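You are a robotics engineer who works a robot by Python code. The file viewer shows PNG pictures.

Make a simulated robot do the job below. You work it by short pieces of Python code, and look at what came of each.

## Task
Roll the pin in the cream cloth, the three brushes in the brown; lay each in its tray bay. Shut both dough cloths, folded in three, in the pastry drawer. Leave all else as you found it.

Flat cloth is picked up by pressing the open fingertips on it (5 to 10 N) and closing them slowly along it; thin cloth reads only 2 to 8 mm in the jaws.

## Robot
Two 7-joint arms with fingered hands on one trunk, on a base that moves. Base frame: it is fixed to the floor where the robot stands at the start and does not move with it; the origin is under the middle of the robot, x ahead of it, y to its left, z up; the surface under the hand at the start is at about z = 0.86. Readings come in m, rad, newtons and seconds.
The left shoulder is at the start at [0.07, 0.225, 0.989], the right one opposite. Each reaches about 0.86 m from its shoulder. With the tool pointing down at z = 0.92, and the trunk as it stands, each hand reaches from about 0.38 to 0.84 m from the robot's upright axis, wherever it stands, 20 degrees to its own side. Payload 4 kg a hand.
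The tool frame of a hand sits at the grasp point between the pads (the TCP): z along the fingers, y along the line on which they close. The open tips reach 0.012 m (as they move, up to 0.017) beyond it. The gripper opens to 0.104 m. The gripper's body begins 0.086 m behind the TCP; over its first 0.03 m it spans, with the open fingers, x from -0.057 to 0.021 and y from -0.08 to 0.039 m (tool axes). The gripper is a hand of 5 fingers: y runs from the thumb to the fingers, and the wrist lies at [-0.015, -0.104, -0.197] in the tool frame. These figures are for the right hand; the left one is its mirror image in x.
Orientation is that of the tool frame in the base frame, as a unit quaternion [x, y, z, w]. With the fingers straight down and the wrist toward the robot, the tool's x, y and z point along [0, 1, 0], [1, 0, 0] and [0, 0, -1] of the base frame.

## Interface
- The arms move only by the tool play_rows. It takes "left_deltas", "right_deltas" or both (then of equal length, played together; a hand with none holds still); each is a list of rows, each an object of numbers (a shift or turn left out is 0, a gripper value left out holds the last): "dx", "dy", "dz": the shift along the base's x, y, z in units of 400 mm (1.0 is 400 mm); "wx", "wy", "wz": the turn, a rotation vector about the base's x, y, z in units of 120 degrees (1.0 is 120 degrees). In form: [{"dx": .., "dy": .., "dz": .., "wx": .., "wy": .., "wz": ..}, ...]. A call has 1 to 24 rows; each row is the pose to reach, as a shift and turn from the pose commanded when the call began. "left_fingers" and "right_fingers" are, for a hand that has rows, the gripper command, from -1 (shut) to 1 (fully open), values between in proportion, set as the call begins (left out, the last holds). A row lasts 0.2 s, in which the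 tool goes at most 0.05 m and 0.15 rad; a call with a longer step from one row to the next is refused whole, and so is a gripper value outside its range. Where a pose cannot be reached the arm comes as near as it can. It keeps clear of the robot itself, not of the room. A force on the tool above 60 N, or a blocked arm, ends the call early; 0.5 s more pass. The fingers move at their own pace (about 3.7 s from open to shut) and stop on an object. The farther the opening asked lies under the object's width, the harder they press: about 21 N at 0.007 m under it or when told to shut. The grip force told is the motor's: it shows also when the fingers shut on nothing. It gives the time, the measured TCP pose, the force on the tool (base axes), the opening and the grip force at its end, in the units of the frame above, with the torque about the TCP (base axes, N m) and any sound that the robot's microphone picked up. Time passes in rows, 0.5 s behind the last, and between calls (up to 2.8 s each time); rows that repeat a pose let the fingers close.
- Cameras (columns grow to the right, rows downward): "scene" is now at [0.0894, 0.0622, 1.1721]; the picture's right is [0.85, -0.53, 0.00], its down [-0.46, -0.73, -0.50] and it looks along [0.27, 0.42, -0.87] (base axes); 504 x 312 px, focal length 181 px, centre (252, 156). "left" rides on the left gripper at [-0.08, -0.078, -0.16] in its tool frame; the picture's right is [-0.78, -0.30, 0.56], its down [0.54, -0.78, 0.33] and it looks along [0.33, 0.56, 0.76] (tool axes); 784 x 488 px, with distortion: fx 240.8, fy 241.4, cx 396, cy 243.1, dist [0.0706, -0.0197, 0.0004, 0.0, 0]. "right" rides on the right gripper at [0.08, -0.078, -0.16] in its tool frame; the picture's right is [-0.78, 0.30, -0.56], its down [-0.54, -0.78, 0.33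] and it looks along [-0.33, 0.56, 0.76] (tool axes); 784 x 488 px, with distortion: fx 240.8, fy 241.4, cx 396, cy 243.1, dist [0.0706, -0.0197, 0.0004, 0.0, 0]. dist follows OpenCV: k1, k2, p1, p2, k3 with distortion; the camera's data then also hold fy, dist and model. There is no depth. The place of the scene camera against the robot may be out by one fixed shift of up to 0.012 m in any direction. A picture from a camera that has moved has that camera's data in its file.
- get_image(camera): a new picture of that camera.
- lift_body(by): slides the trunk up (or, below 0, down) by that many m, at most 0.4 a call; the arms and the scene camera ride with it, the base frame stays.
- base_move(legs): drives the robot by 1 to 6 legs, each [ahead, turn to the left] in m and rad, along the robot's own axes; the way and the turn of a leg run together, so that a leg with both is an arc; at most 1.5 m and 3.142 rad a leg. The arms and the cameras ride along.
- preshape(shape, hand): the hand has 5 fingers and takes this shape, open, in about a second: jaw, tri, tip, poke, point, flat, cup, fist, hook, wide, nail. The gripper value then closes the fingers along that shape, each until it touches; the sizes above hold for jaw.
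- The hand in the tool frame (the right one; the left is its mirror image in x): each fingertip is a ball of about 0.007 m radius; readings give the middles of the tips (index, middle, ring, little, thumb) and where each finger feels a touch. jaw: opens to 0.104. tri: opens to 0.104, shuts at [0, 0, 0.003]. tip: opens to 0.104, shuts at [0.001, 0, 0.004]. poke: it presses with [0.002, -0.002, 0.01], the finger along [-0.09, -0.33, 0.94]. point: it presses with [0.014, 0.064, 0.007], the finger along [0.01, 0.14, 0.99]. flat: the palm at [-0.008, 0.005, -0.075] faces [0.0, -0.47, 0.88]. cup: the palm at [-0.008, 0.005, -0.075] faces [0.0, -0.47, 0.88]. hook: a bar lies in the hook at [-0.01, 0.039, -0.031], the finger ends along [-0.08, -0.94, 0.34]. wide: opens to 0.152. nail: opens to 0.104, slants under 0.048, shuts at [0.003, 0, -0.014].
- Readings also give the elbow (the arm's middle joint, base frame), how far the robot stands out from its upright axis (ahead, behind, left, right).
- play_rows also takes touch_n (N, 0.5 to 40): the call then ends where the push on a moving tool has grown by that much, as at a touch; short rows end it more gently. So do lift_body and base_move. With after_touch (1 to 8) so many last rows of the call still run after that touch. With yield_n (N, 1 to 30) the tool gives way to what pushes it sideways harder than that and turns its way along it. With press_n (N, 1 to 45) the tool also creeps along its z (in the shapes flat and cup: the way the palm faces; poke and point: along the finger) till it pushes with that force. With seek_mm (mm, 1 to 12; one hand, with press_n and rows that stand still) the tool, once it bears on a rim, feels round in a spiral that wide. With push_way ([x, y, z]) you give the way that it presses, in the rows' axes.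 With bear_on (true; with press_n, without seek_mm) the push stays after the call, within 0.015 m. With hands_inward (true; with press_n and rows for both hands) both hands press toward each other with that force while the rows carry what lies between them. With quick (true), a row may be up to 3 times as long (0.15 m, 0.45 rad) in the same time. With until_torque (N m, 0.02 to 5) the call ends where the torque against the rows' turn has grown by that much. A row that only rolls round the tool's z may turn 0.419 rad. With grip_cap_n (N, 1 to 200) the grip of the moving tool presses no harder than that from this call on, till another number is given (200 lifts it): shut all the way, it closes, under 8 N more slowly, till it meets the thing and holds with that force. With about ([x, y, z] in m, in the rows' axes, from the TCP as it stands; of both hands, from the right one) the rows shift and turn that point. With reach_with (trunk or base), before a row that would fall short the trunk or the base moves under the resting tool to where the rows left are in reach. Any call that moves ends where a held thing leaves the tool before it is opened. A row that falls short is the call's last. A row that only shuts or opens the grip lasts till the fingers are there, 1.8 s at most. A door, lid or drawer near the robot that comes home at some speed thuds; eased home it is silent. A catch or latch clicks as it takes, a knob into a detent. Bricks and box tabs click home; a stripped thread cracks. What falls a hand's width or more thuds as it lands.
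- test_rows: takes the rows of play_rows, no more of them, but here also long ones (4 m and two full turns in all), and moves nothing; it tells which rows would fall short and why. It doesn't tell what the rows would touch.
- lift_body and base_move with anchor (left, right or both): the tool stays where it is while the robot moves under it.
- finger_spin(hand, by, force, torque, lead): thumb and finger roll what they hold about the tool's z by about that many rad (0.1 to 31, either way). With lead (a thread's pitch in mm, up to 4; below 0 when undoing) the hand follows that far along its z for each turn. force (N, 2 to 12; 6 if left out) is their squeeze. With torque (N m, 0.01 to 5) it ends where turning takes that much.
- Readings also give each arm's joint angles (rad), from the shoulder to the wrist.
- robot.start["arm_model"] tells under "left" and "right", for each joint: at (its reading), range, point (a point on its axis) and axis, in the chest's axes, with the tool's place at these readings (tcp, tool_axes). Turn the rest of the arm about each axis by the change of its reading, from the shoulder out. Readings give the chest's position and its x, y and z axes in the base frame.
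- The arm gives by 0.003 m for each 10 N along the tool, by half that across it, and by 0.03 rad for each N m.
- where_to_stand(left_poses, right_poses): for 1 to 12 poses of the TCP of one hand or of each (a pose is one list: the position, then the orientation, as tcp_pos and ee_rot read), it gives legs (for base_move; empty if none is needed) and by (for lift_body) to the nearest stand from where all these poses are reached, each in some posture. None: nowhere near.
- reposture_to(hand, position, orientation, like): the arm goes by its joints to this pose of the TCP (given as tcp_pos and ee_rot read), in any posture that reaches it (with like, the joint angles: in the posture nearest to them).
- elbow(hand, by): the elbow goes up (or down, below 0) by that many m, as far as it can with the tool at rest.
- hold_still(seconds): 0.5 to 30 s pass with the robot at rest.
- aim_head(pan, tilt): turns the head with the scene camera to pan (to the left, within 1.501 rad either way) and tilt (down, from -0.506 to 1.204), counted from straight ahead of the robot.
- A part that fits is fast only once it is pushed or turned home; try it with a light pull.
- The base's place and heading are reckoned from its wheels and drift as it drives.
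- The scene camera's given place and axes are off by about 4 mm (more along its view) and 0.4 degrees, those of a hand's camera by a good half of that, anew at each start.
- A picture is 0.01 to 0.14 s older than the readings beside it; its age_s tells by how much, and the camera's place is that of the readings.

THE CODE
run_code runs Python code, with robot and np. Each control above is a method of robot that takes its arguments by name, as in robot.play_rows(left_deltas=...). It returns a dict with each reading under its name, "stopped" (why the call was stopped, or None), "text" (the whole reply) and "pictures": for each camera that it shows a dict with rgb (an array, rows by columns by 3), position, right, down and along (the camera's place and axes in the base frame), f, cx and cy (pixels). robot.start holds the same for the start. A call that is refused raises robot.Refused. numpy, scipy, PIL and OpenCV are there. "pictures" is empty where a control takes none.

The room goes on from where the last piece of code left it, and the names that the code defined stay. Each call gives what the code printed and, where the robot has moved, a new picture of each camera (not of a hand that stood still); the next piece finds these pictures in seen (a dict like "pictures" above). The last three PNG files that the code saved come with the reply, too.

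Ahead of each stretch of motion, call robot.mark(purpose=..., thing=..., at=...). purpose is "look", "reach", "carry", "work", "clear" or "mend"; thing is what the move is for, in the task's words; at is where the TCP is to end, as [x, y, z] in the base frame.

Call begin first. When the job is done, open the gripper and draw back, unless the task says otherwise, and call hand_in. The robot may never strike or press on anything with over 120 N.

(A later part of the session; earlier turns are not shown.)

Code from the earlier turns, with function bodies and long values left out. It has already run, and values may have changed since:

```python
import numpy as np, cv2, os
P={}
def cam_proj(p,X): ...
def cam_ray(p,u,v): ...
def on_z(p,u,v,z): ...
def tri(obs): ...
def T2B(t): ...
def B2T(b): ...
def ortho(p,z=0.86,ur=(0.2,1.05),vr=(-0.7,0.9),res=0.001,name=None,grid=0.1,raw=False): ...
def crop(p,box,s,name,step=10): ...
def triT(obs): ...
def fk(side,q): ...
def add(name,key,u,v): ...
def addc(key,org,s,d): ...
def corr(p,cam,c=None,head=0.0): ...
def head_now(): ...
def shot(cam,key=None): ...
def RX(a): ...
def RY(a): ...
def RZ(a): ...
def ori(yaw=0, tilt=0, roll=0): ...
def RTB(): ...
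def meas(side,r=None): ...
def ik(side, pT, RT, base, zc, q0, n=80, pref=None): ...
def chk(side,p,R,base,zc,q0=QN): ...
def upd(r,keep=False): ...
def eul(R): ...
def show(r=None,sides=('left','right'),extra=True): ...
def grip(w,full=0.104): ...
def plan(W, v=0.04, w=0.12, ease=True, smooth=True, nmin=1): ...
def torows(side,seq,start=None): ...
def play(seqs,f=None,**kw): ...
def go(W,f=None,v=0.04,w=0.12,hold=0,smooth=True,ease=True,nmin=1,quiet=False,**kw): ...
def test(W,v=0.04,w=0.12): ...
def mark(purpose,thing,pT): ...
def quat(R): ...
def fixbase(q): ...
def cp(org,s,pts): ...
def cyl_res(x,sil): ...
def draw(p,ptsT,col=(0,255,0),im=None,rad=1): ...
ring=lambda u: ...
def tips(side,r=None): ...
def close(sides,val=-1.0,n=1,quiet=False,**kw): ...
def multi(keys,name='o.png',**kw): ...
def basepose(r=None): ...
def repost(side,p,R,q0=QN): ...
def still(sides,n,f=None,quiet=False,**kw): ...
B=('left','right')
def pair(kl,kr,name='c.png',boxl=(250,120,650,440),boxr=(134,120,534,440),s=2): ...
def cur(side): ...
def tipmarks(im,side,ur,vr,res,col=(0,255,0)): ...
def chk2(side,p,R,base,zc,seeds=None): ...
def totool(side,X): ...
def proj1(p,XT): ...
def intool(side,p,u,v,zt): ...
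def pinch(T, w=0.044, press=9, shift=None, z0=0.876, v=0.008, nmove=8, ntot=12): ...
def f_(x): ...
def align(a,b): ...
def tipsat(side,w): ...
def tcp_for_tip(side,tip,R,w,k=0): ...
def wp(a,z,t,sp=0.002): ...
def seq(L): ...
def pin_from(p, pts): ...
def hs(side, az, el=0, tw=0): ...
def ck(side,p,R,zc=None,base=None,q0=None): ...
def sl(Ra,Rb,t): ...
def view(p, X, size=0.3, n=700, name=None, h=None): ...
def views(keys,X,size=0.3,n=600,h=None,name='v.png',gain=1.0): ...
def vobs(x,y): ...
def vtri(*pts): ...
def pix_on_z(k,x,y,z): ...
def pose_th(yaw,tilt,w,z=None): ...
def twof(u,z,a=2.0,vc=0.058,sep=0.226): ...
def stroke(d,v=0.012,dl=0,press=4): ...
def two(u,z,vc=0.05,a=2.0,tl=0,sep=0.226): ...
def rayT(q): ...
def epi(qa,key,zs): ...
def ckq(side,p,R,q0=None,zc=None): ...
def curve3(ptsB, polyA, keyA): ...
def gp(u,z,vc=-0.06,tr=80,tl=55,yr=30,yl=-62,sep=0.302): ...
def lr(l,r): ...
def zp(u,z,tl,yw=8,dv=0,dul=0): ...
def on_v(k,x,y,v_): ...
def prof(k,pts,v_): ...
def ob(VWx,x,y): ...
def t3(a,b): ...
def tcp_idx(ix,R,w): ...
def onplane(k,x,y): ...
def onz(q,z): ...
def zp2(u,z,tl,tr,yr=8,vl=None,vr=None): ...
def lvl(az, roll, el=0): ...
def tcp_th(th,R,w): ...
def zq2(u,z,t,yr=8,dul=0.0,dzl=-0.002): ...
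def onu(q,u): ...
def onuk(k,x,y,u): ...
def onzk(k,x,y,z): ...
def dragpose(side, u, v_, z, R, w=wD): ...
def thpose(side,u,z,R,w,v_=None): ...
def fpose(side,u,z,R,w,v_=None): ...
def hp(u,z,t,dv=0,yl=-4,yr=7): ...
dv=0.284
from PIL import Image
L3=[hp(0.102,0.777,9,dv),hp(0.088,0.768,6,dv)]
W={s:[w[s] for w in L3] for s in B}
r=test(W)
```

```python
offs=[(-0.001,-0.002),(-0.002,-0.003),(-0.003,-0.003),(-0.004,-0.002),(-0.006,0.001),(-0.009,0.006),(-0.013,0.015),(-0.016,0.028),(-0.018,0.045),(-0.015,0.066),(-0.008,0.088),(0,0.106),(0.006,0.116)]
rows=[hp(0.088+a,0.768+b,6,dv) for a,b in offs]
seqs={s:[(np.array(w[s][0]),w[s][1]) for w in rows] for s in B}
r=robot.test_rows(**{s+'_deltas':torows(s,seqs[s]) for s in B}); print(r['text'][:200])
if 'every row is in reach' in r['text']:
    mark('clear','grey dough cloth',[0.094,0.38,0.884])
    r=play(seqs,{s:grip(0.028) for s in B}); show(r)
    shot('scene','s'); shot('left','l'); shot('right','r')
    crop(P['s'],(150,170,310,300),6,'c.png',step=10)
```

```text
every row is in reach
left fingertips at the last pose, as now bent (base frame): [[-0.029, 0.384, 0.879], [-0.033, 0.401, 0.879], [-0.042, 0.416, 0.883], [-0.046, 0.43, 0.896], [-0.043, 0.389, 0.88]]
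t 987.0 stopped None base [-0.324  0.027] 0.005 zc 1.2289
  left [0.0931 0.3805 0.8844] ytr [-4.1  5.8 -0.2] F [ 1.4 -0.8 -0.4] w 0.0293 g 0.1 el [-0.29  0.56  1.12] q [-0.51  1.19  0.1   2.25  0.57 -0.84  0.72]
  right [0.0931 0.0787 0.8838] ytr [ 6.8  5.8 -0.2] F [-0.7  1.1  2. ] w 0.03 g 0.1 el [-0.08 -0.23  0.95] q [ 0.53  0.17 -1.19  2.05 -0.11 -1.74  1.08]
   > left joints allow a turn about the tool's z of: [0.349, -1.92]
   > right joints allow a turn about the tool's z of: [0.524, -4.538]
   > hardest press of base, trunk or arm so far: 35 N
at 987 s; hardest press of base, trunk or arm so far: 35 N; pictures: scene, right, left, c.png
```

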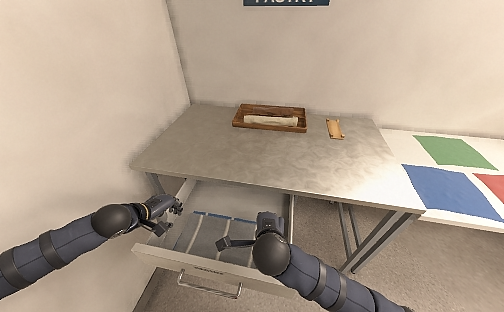

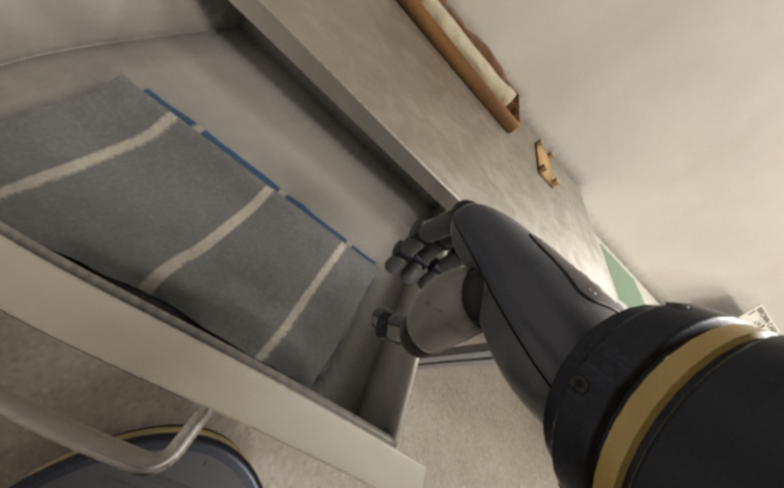

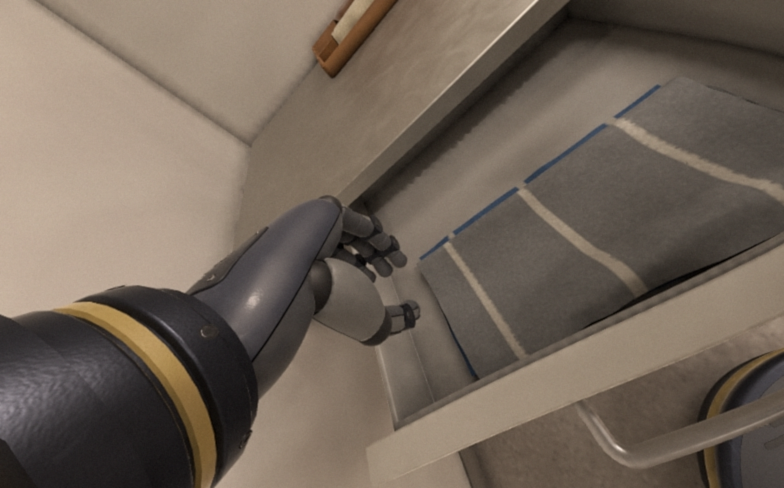

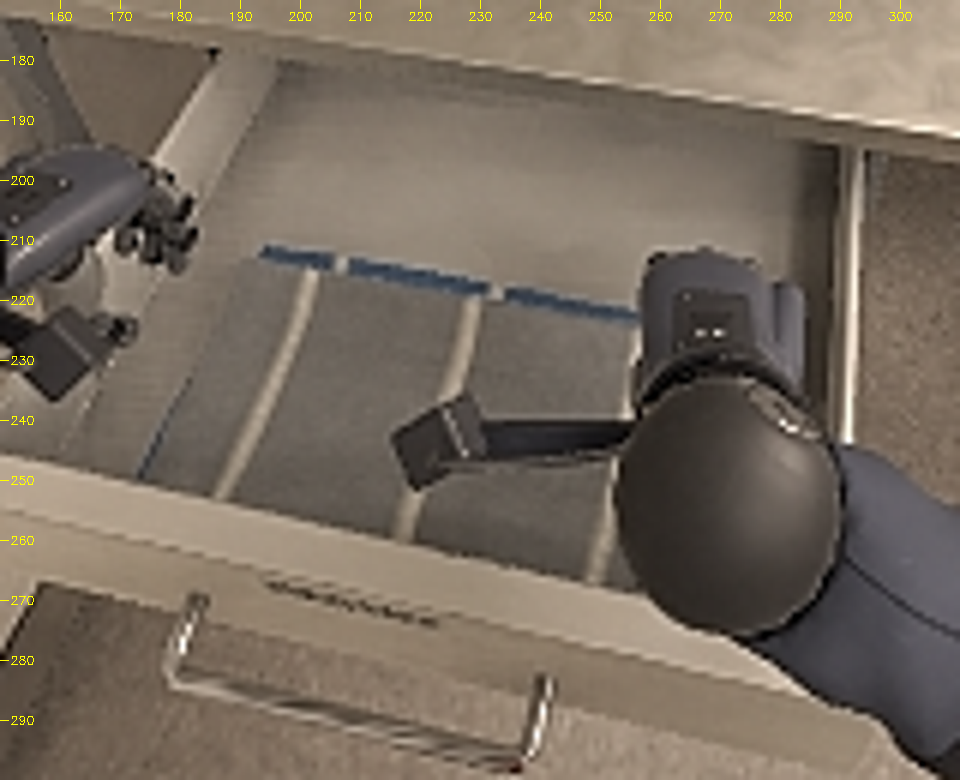

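```python
print('s2 far', triT([(P['l'],522,190),(P['r'],270,189)]))
print('s2 near', triT([(P['l'],641,291),(P['r'],146,290)]))
print('s1 far', triT([(P['l'],448,243),(P['r'],172,116)]))
print('s3 far', triT([(P['l'],618,122),(P['r'],343,243)]))
def br(im,g=1.7): return np.clip(np.asarray(im).astype(float)*g,0,255).astype(np.uint8)
Image.fromarray(br(crop(P['l'],(400,50,784,400),2.7,None,step=20))).save('a.png')
Image.fromarray(br(crop(P['r'],(0,50,400,420),2.7,None,step=20))).save('b.png')
```

```text
s2 far (array([0.1988, 0.2329, 0.7451]), array([0.3, 0.3]))
s2 near (array([0.0425, 0.2306, 0.7348]), array([2., 2.]))
s1 far (array([0.1918, 0.3479, 0.7543]), array([0.5, 0.6]))
s3 far (array([0.1997, 0.1171, 0.7449]), array([0.4, 0.3]))
at 987 s; hardest press of base, trunk or arm so far: 35 N; pictures: a.png, b.png
```

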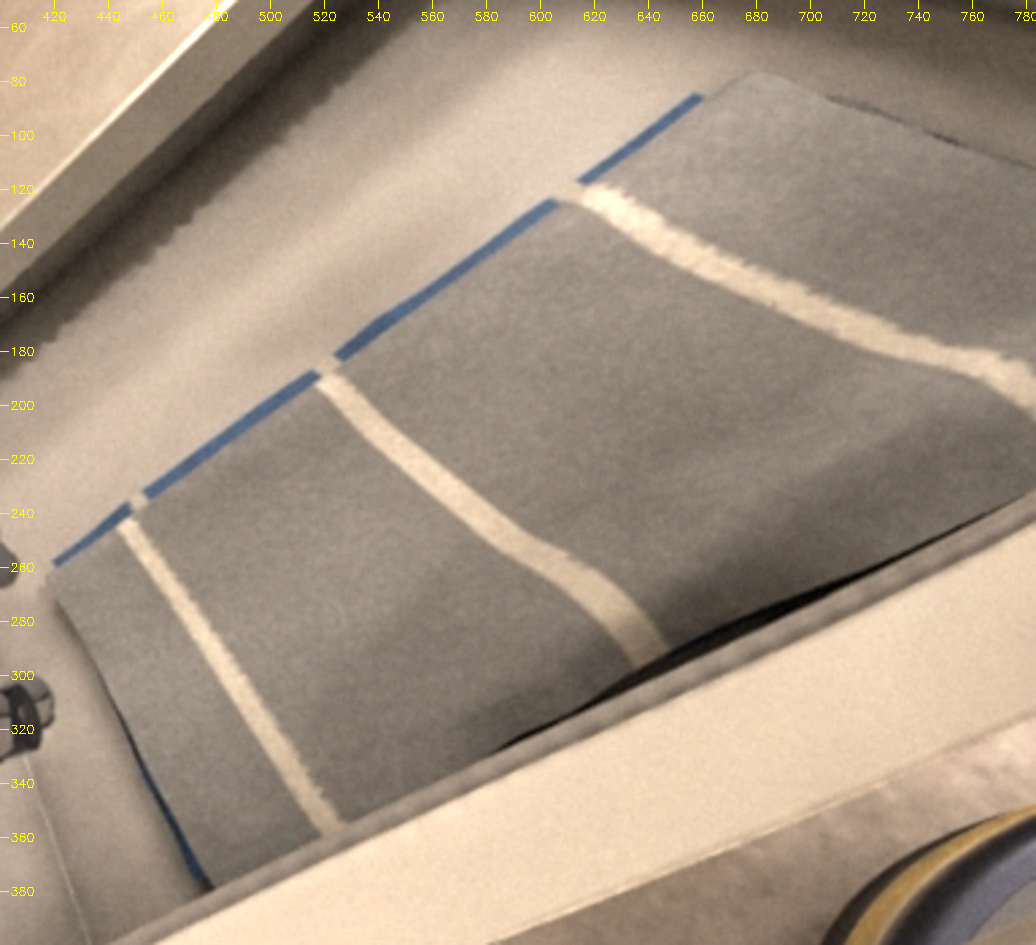

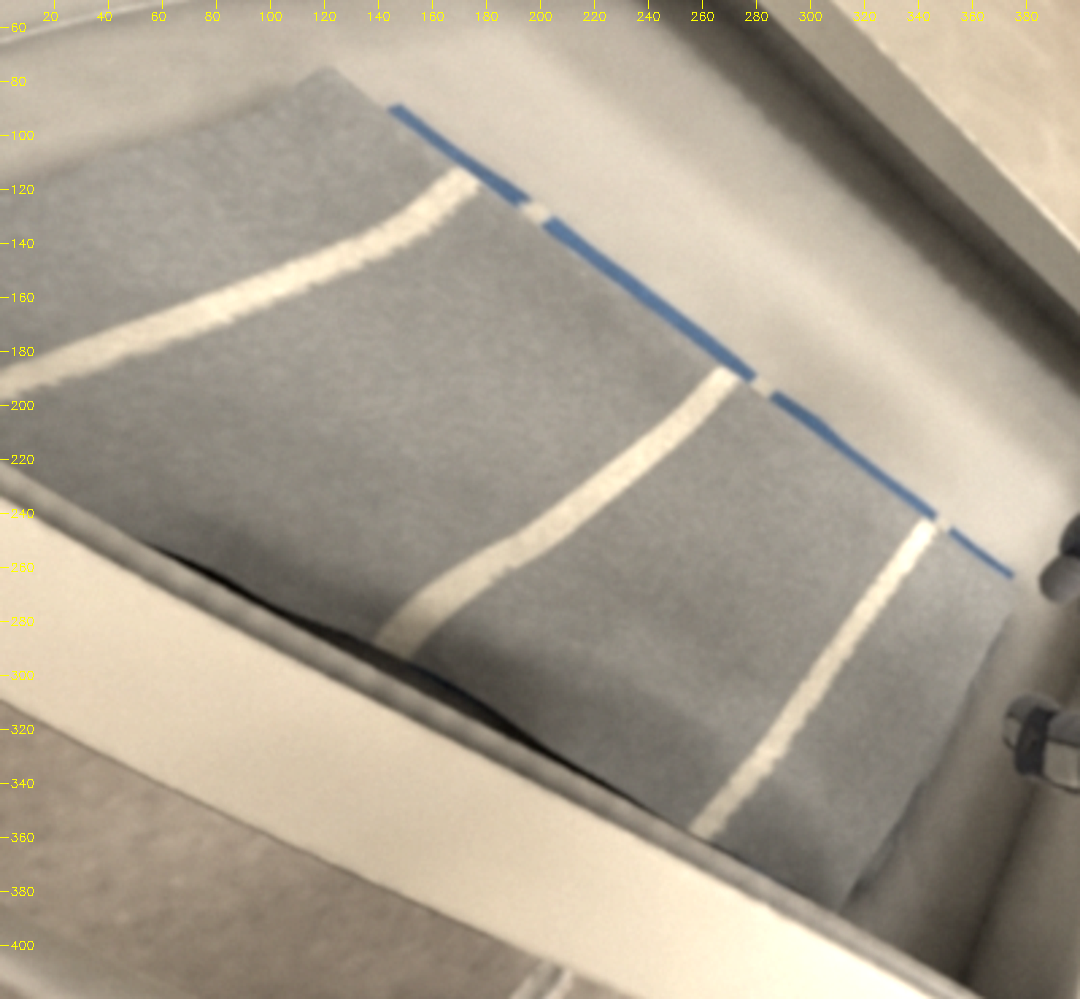

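```python
for nm,k,x,y in [('l corner','s',179.5,283),('r corner','s',236.5,297.5)]:
    print(nm,onzk(k,x,y,0.757))
print(onzk('l',700,440,0.757),onzk('l',780,408,0.757),onzk('r',100,450,0.757),onzk('r',10,405,0.757))
Rh=ori(0,50); zt=Rh.as_matrix()[:,2] if hasattr(Rh,'as_matrix') else Rh[:,2]
print(zt)
pg=np.array([-0.045,0.222,0.754])
WL=[([0.03,0.31,0.885],ori(-2,28)),([-0.05,0.235,0.865],ori(0,48)),(pg-0.04*zt+np.array([0,0,0.01]),Rh),(pg,Rh)]
WR=[([0.09,0.0,0.91],ori(5,12)),([0.085,-0.10,0.93],ori(3,20)),([0.08,-0.17,0.94],ori(0,25)),([0.08,-0.2,0.945],ori(0,28))]
r=test({'left':WL,'right':WR})
```

```text
l corner [-0.048  0.321  0.757]
r corner [-0.049  0.134  0.757]
[-0.047  0.279  0.757] [-0.047  0.233  0.757] [-0.049  0.167  0.757] [-0.047  0.223  0.757]
[ 0.766   0.     -0.6428]
TEST 11 right hand would fall short: row 8, 9, 10, 11 (row 8: joint 4 at its end (1 is at the shoulder); short by 0.027 m and 0.035 rad; the last pose is in reach with the trunk moved by 0.05 m; with reach_with the robot looks for a place from which the rows are in reach)
left fingertips at the last pose, as now bent (base frame): [[-0.097, 0.195, 0.767], [-0.102, 0.211, 0.767], [-0.11, 0.225, 0.769], [-0.122, 0.237, 0.78], [-0.126, 0.191, 0.734]]
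right fingertips at the last pose, as now bent (base frame): [[0.159, -0.151, 0.951], [0.164, -0.167, 0.951], [0.169, -0.183, 0.955], [0.169, -0.199, 0.966], [0.125, -0.169, 0.932]]
at 987 s; hardest press of base, trunk or arm so far: 35 N; pictures: scene
```

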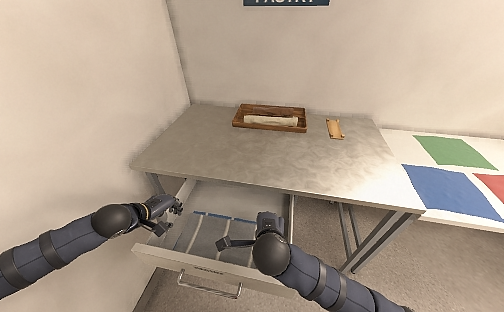

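```python
WR=[([0.11,0.0,0.905],ori(5,12)),([0.135,-0.09,0.925],ori(3,20)),([0.15,-0.16,0.935],ori(0,25)),([0.155,-0.19,0.94],ori(0,28))]
pre=pg-0.035*zt
WL=[([0.03,0.31,0.885],ori(-2,28)),([-0.05,0.235,0.865],ori(0,48)),([-0.071,0.224,0.81],Rh),(pre,Rh)]
r=test({'left':WL,'right':WR})
if 'every row is in reach' in r['text']:
    mark('reach','pastry drawer handle',pg)
    go({'left':WL,'right':WR},f={'left':grip(0.036)},v=0.035)
    shot('scene','s'); shot('left','l')
```

```text
TEST 10 every row is in reach
left fingertips at the last pose, as now bent (base frame): [[-0.122, 0.186, 0.79], [-0.128, 0.202, 0.79], [-0.135, 0.217, 0.792], [-0.148, 0.228, 0.802], [-0.152, 0.183, 0.757]]
right fingertips at the last pose, as now bent (base frame): [[0.227, -0.117, 0.946], [0.232, -0.133, 0.946], [0.237, -0.149, 0.95], [0.237, -0.165, 0.961], [0.192, -0.135, 0.927]]
t 989.6 stopped None base [-0.324  0.027] 0.005 zc 1.2285
  left [-0.0713  0.2221  0.776 ] ytr [-0.2 50.3  0.6] F [ 1.7 -1.5  0.7] w 0.0359 g 0.1 el [-0.52  0.22  1.03] q [-1.   -0.08  0.01  1.88 -0.13  0.64  0.06]
  right [ 0.1558 -0.1901  0.9402] ytr [ 0.5 28.3  0.3] F [-2.5 -0.9  0.3] w 0.03 g 0.0 el [-0.18 -0.48  1.07] q [ 0.32  1.07 -0.89  2.38 -0.2  -1.15  1.34]
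   > left joints allow a turn about the tool's z of: [3.84, -0.175]
   > right joints allow a turn about the tool's z of: [1.745, -1.047]
   > hardest press of base, trunk or arm so far: 35 N
at 990 s; hardest press of base, trunk or arm so far: 35 N; pictures: scene, right, left
```

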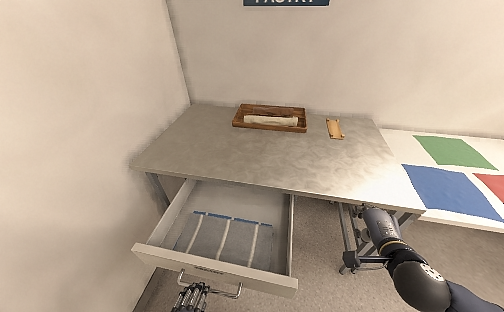

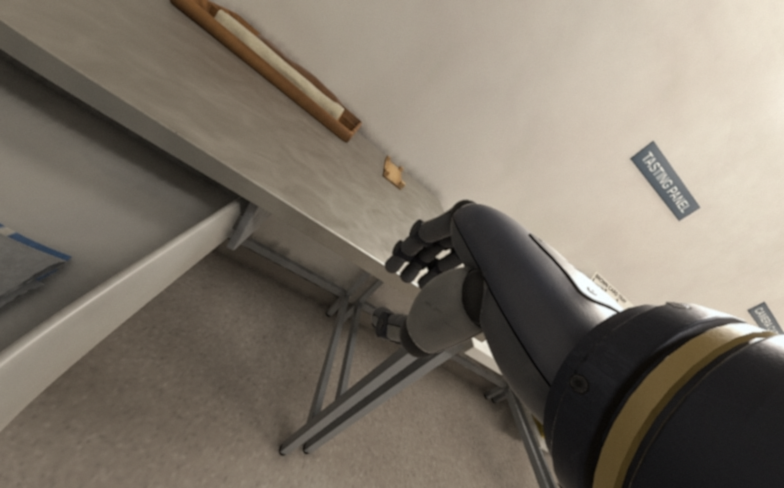

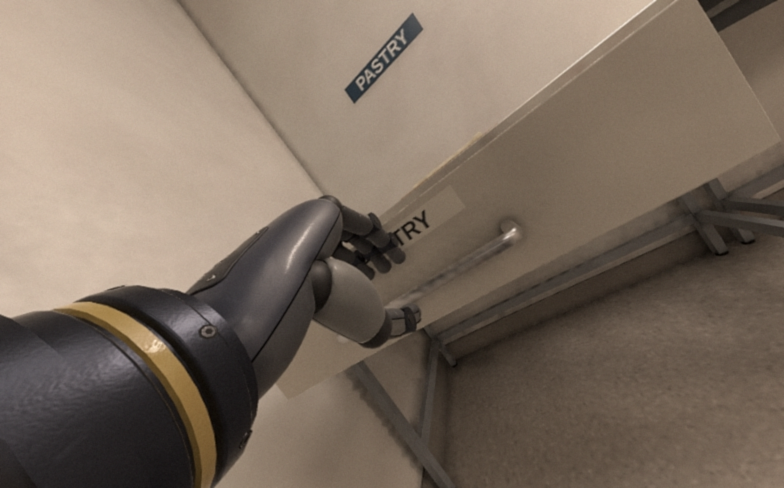

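```python
r=test({'left':[(pg,Rh),([0.281,0.222,0.754],Rh)]})
if 'every row is in reach' in r['text']:
    r=go({'left':[(pg,Rh)]},v=0.015)
    if not r['stopped']:
        r=close(('left',))
    shot('scene','s'); shot('left','l')
```

```text
TEST 11 every row is in reach
left fingertips at the last pose, as now bent (base frame): [[0.213, 0.301, 0.771], [0.208, 0.317, 0.771], [0.201, 0.332, 0.772], [0.188, 0.343, 0.782], [0.18, 0.296, 0.733]]
t 990.8 stopped None base [-0.324  0.027] 0.005 zc 1.2291
  left [-0.0454  0.222   0.7546] ytr [-0.1 49.8 -0.3] F [ 2.1 -0.8  0.7] w 0.0359 g 0.0 el [-0.5   0.25  1.01] q [-0.89 -0.01 -0.04  1.81  0.01  0.6  -0.04]
   > left joints allow a turn about the tool's z of: [4.363, -0.349]
   > hardest press of base, trunk or arm so far: 35 N
t 992.8 stopped None base [-0.324  0.027] 0.005 zc 1.229
  left [-0.0438  0.2219  0.7533] ytr [-0.6 49.7  0.1] F [ 6.1 -0.4  0.7] w 0.0035 g 20.4 el [-0.5   0.25  1.01] q [-0.89 -0.01 -0.04  1.81  0.01  0.6  -0.04]
   > left_mean force: [3.24, 0.73, 1.14]
   > left_touch: [[-0.0056, 0.0043, 0.0001], [0.0116, 0.0026, 0.0], [0.0267, 0.0036, -0.0015], [0.0454, 0.0033, -0.0059], [-0.0006, -0.0078, -0.0009]]
   > right_mean force: [-2.08, -1.38, 0.73]
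   > left joints allow a turn about the tool's z of: [4.363, -0.349]
   > hardest press of base, trunk or arm so far: 35 N
at 993 s; hardest press of base, trunk or arm so far: 35 N; pictures: scene, left
```

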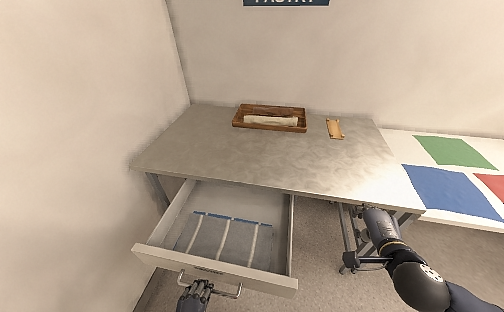

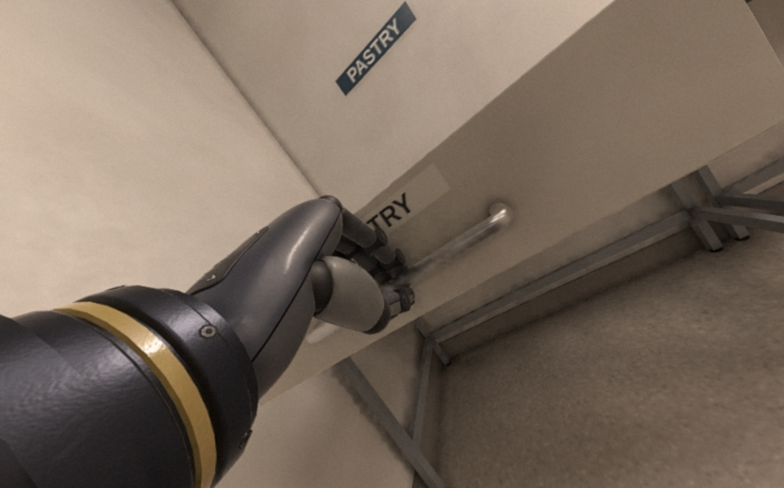

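```python
mark('work','pastry drawer',[0.281,0.222,0.754])
p0,_=cur('left')
n=20
x=np.arange(1,n+1)/n
wt=np.minimum(1,np.minimum((np.arange(n)+1)/4,(n-np.arange(n))/5)); x=np.cumsum(wt)/wt.sum()
pe=np.array([0.262,0.222,0.754])
r=play({'left':[(p0+(pe-p0)*a,Rh) for a in x]}); show(r,('left',))
shot('scene','s'); shot('left','l')
```

```text
t 997.3 stopped None base [-0.324  0.027] 0.005 zc 1.2292
  left [0.2552 0.2218 0.7524] ytr [-0.7 50.   0.9] F [-7.7 -1.5 -0.6] w 0.0012 g 20.7 el [-0.26  0.24  0.9 ] q [-0.07 -0.03 -0.01  1.38  0.04  0.21 -0.09]
   > left_touch: [[-0.0063, 0.0021, -0.0044], [0.0112, -0.0003, -0.002], [0.0266, 0.0005, -0.0043], [0.0436, 0.0011, -0.0113], [0.0008, -0.0087, -0.0042]]
   > left joints allow a turn about the tool's z of: [2.269, -0.175]
   > hardest press of base, trunk or arm so far: 35 N
at 997 s; hardest press of base, trunk or arm so far: 35 N; pictures: scene, left
```

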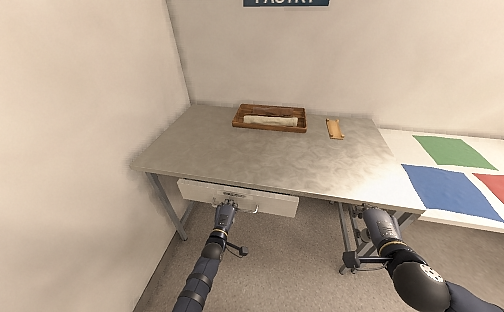

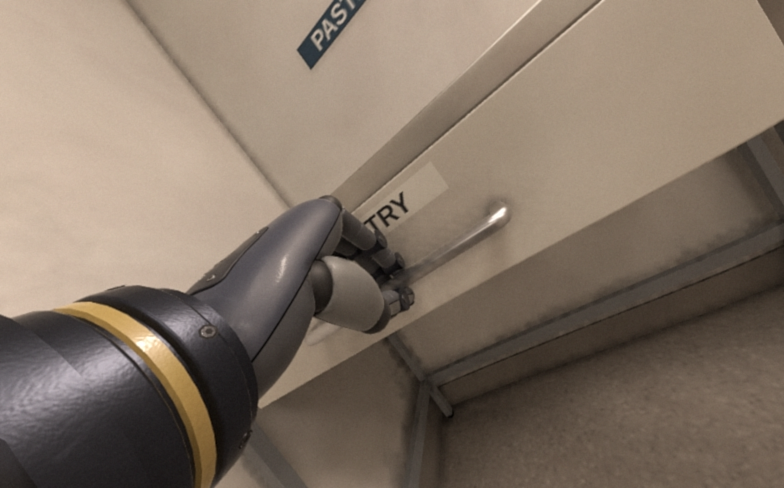

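```python
p0,_=cur('left')
rows=[(np.array([u,0.222,0.7535]),Rh) for u in np.arange(0.266,0.3021,0.004)]
r=play({'left':rows},touch_n=11); show(r,('left',))
shot('scene','s'); shot('left','l')
crop(P['s'],(150,160,330,260),5,'c.png',step=10)
```

```text
t 999.7 stopped stopped in row 9 (left hand): the force on the tool changed by as much as was asked; the commanded pose now lies on the row's line, as far along as the tool got base [-0.324  0.027] 0.005 zc 1.2292
  left [0.2869 0.2224 0.7508] ytr [-1.2 49.7  2. ] F [ 0.4 -0.9 -1.9] w 0.0016 g 21.2 el [-0.23  0.24  0.9 ] q [ 0.02 -0.04  0.    1.28  0.04  0.21 -0.1 ]
   > left_touch: [[-0.0081, 0.0018, -0.0056], [0.0099, 0.0001, -0.0037], [0.0267, 0.0018, -0.0051], [0.0435, 0.0017, -0.0095], [-0.0011, -0.0081, -0.007]]
   > left joints allow a turn about the tool's z of: [2.443, -0.175]
   > heard: click
   > hardest press of base, trunk or arm so far: 35 N
   > stopped in row 9 (left hand): the force on the tool changed by as much as was asked; the commanded pose now lies on the row's line, as far along as the tool got
at 1000 s; hardest press of base, trunk or arm so far: 35 N; pictures: scene, left, c.png
```

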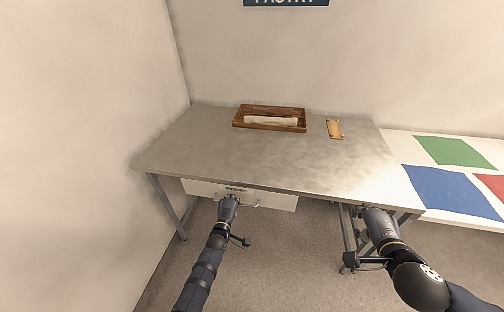

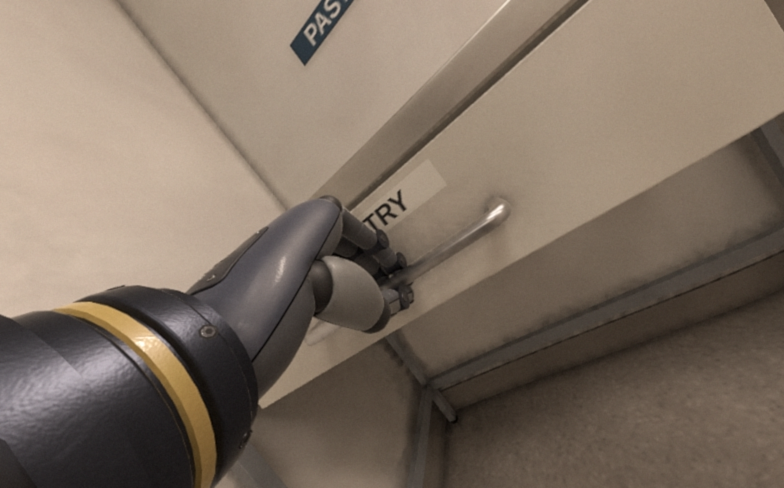

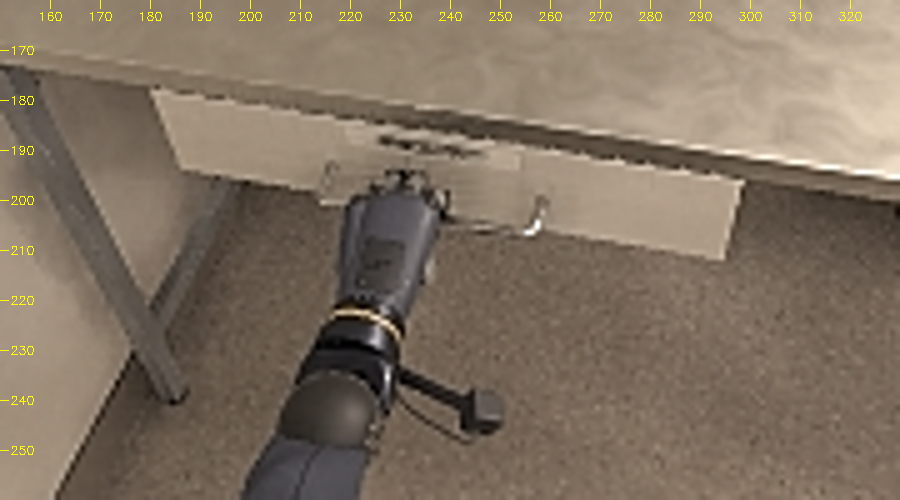

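```python
p0,R0=cur('left')
pe=np.array([0.16,0.235,0.86])
mark('clear','pastry drawer handle',pe)
rows=[(p0,R0)]*3+[(p0-d*zt,Rh) for d in (0.002,0.006,0.014,0.026,0.044,0.068,0.096,0.124,0.146,0.16)]
r=robot.test_rows(left_deltas=torows('left',rows)); print(r['text'][:120])
if 'every row is in reach' in r['text']:
    r=play({'left':rows},{'left':grip(0.045)}); show(r)
    shot('scene','s'); shot('left','l'); shot('right','r')
    crop(P['s'],(150,160,330,260),5,'c.png',step=10)
    crop(P['s'],(220,90,360,150),7,'d.png',step=10)
```

```text
every row is in reach
left fingertips at the last pose, as now bent (base frame): [[0.089, 0.258, 0.855], [0.082, 0.273,
t 1004.0 stopped None base [-0.324  0.027] 0.005 zc 1.2292
  left [0.1648 0.222  0.854 ] ytr [-0.5  0.3 -2.3] F [ 2.7 -0.6  1.4] w 0.0452 g 0.1 el [-0.36  0.24  0.92] q [-0.4  -0.04 -0.02  1.98  0.05 -0.06 -0.08]
  right [ 0.1558 -0.1904  0.9401] ytr [  0.2 -21.5  -1.1] F [-1.7 -1.4  0.4] w 0.03 g 0.0 el [-0.18 -0.48  1.07] q [ 0.32  1.07 -0.89  2.38 -0.21 -1.15  1.34]
   > left joints allow a turn about the tool's z of: [5.411, 0.0]
   > hardest press of base, trunk or arm so far: 35 N
at 1004 s; hardest press of base, trunk or arm so far: 35 N; pictures: scene, left, c.png, d.png
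```

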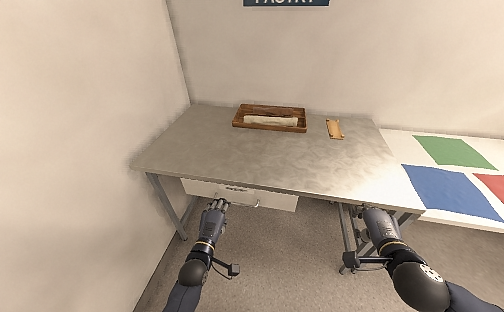

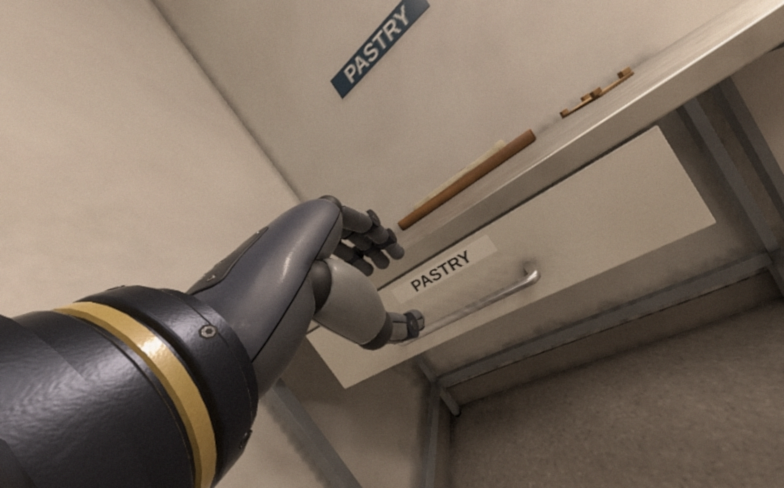

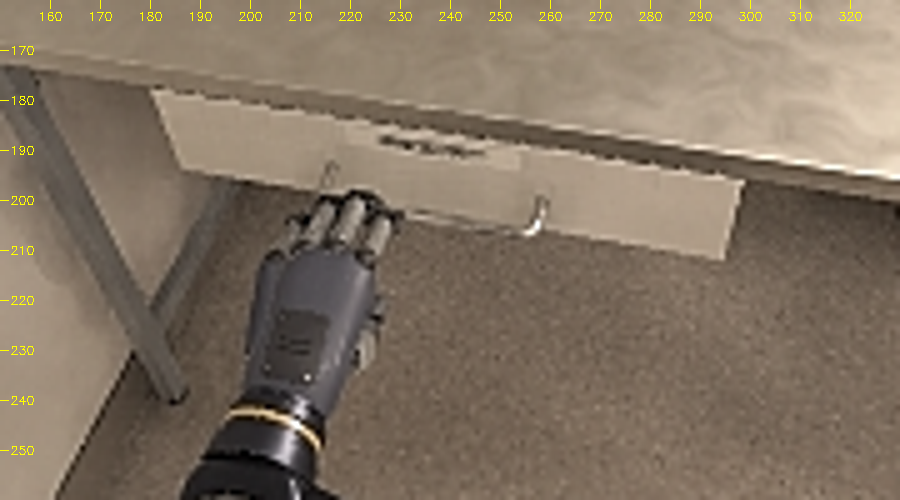

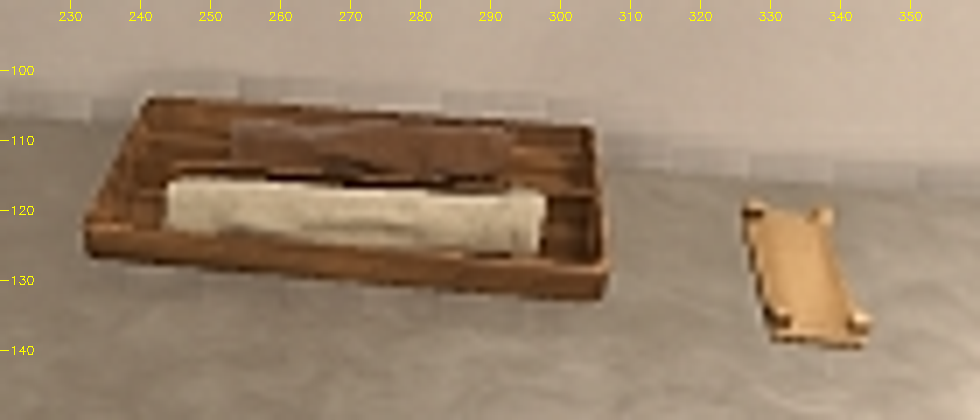

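```python
print(onzk('s',256.5,206.3,0.757), onzk('s',245,205,0.757))
print(triT([(P['l'],534,278),(P['s'],257,206)]))
print(triT([(P['l'],715,222),(P['s'],294.8,212)]))
Image.fromarray(P['s']['rgb']).resize((1260,780),Image.BICUBIC).save('s.png')
Image.fromarray(robot.start['pictures']['scene']['rgb'] if 'pictures' in robot.start else robot.start['scene']['rgb']).resize((1260,780),Image.BICUBIC).save('s0.png')
```

```text
[0.278 0.131 0.757] [0.275 0.182 0.757]
(array([0.2821, 0.1303, 0.7545]), array([1.1, 0.2]))
(array([ 0.3137, -0.0385,  0.711 ]), array([2.5, 0.4]))
at 1004 s; hardest press of base, trunk or arm so far: 35 N; pictures: s.png, s0.png
```

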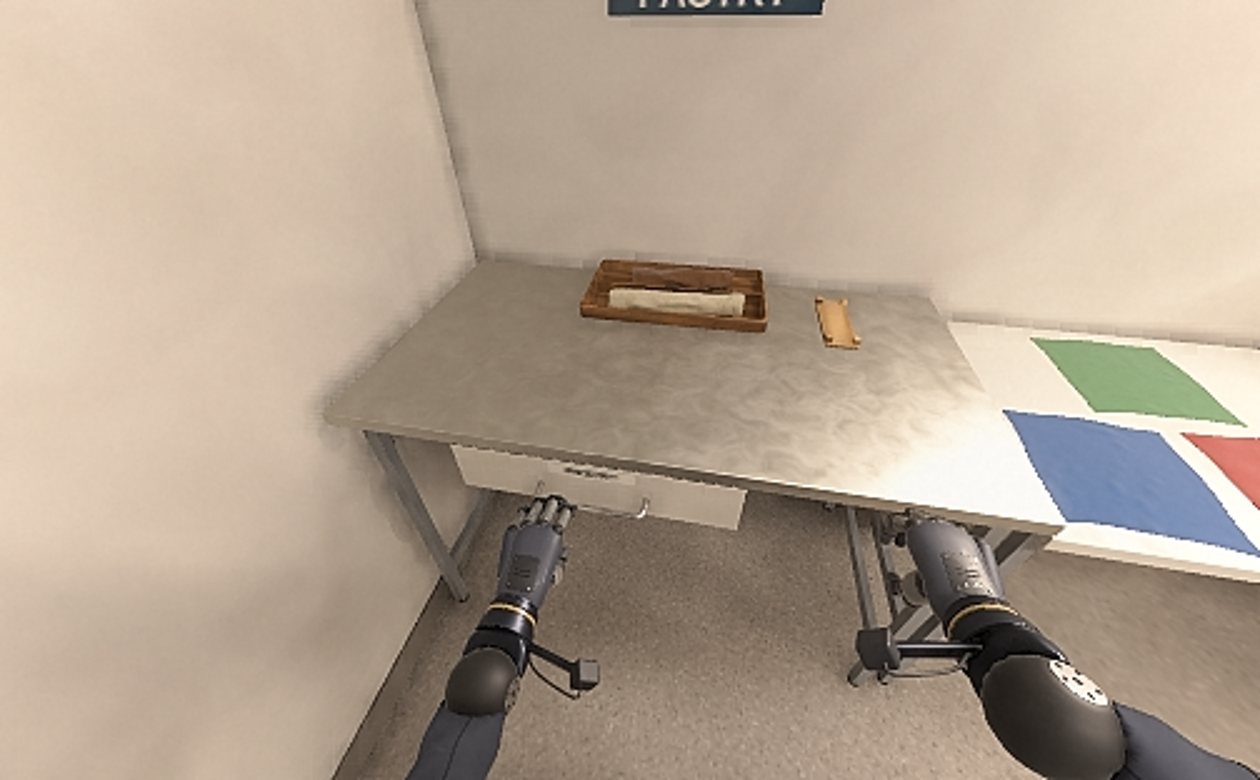

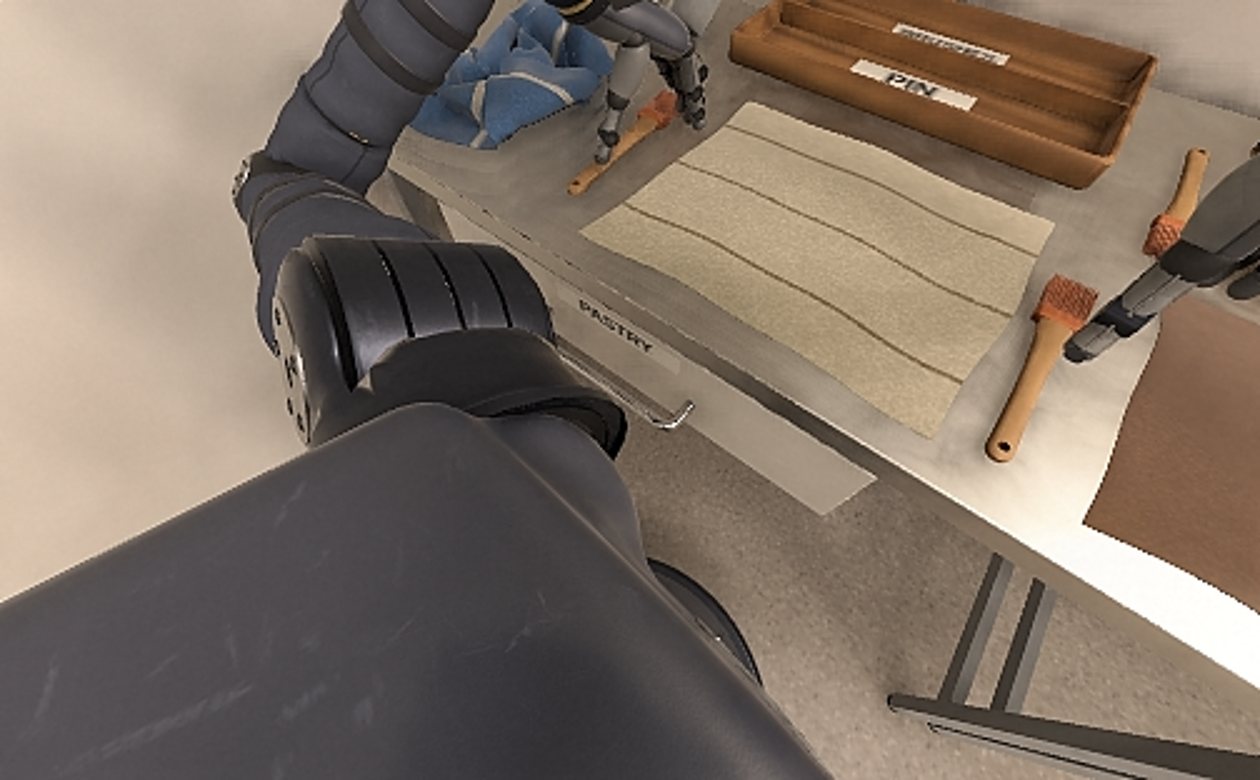

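Request:
hand_in()

```text
Handed in.
```

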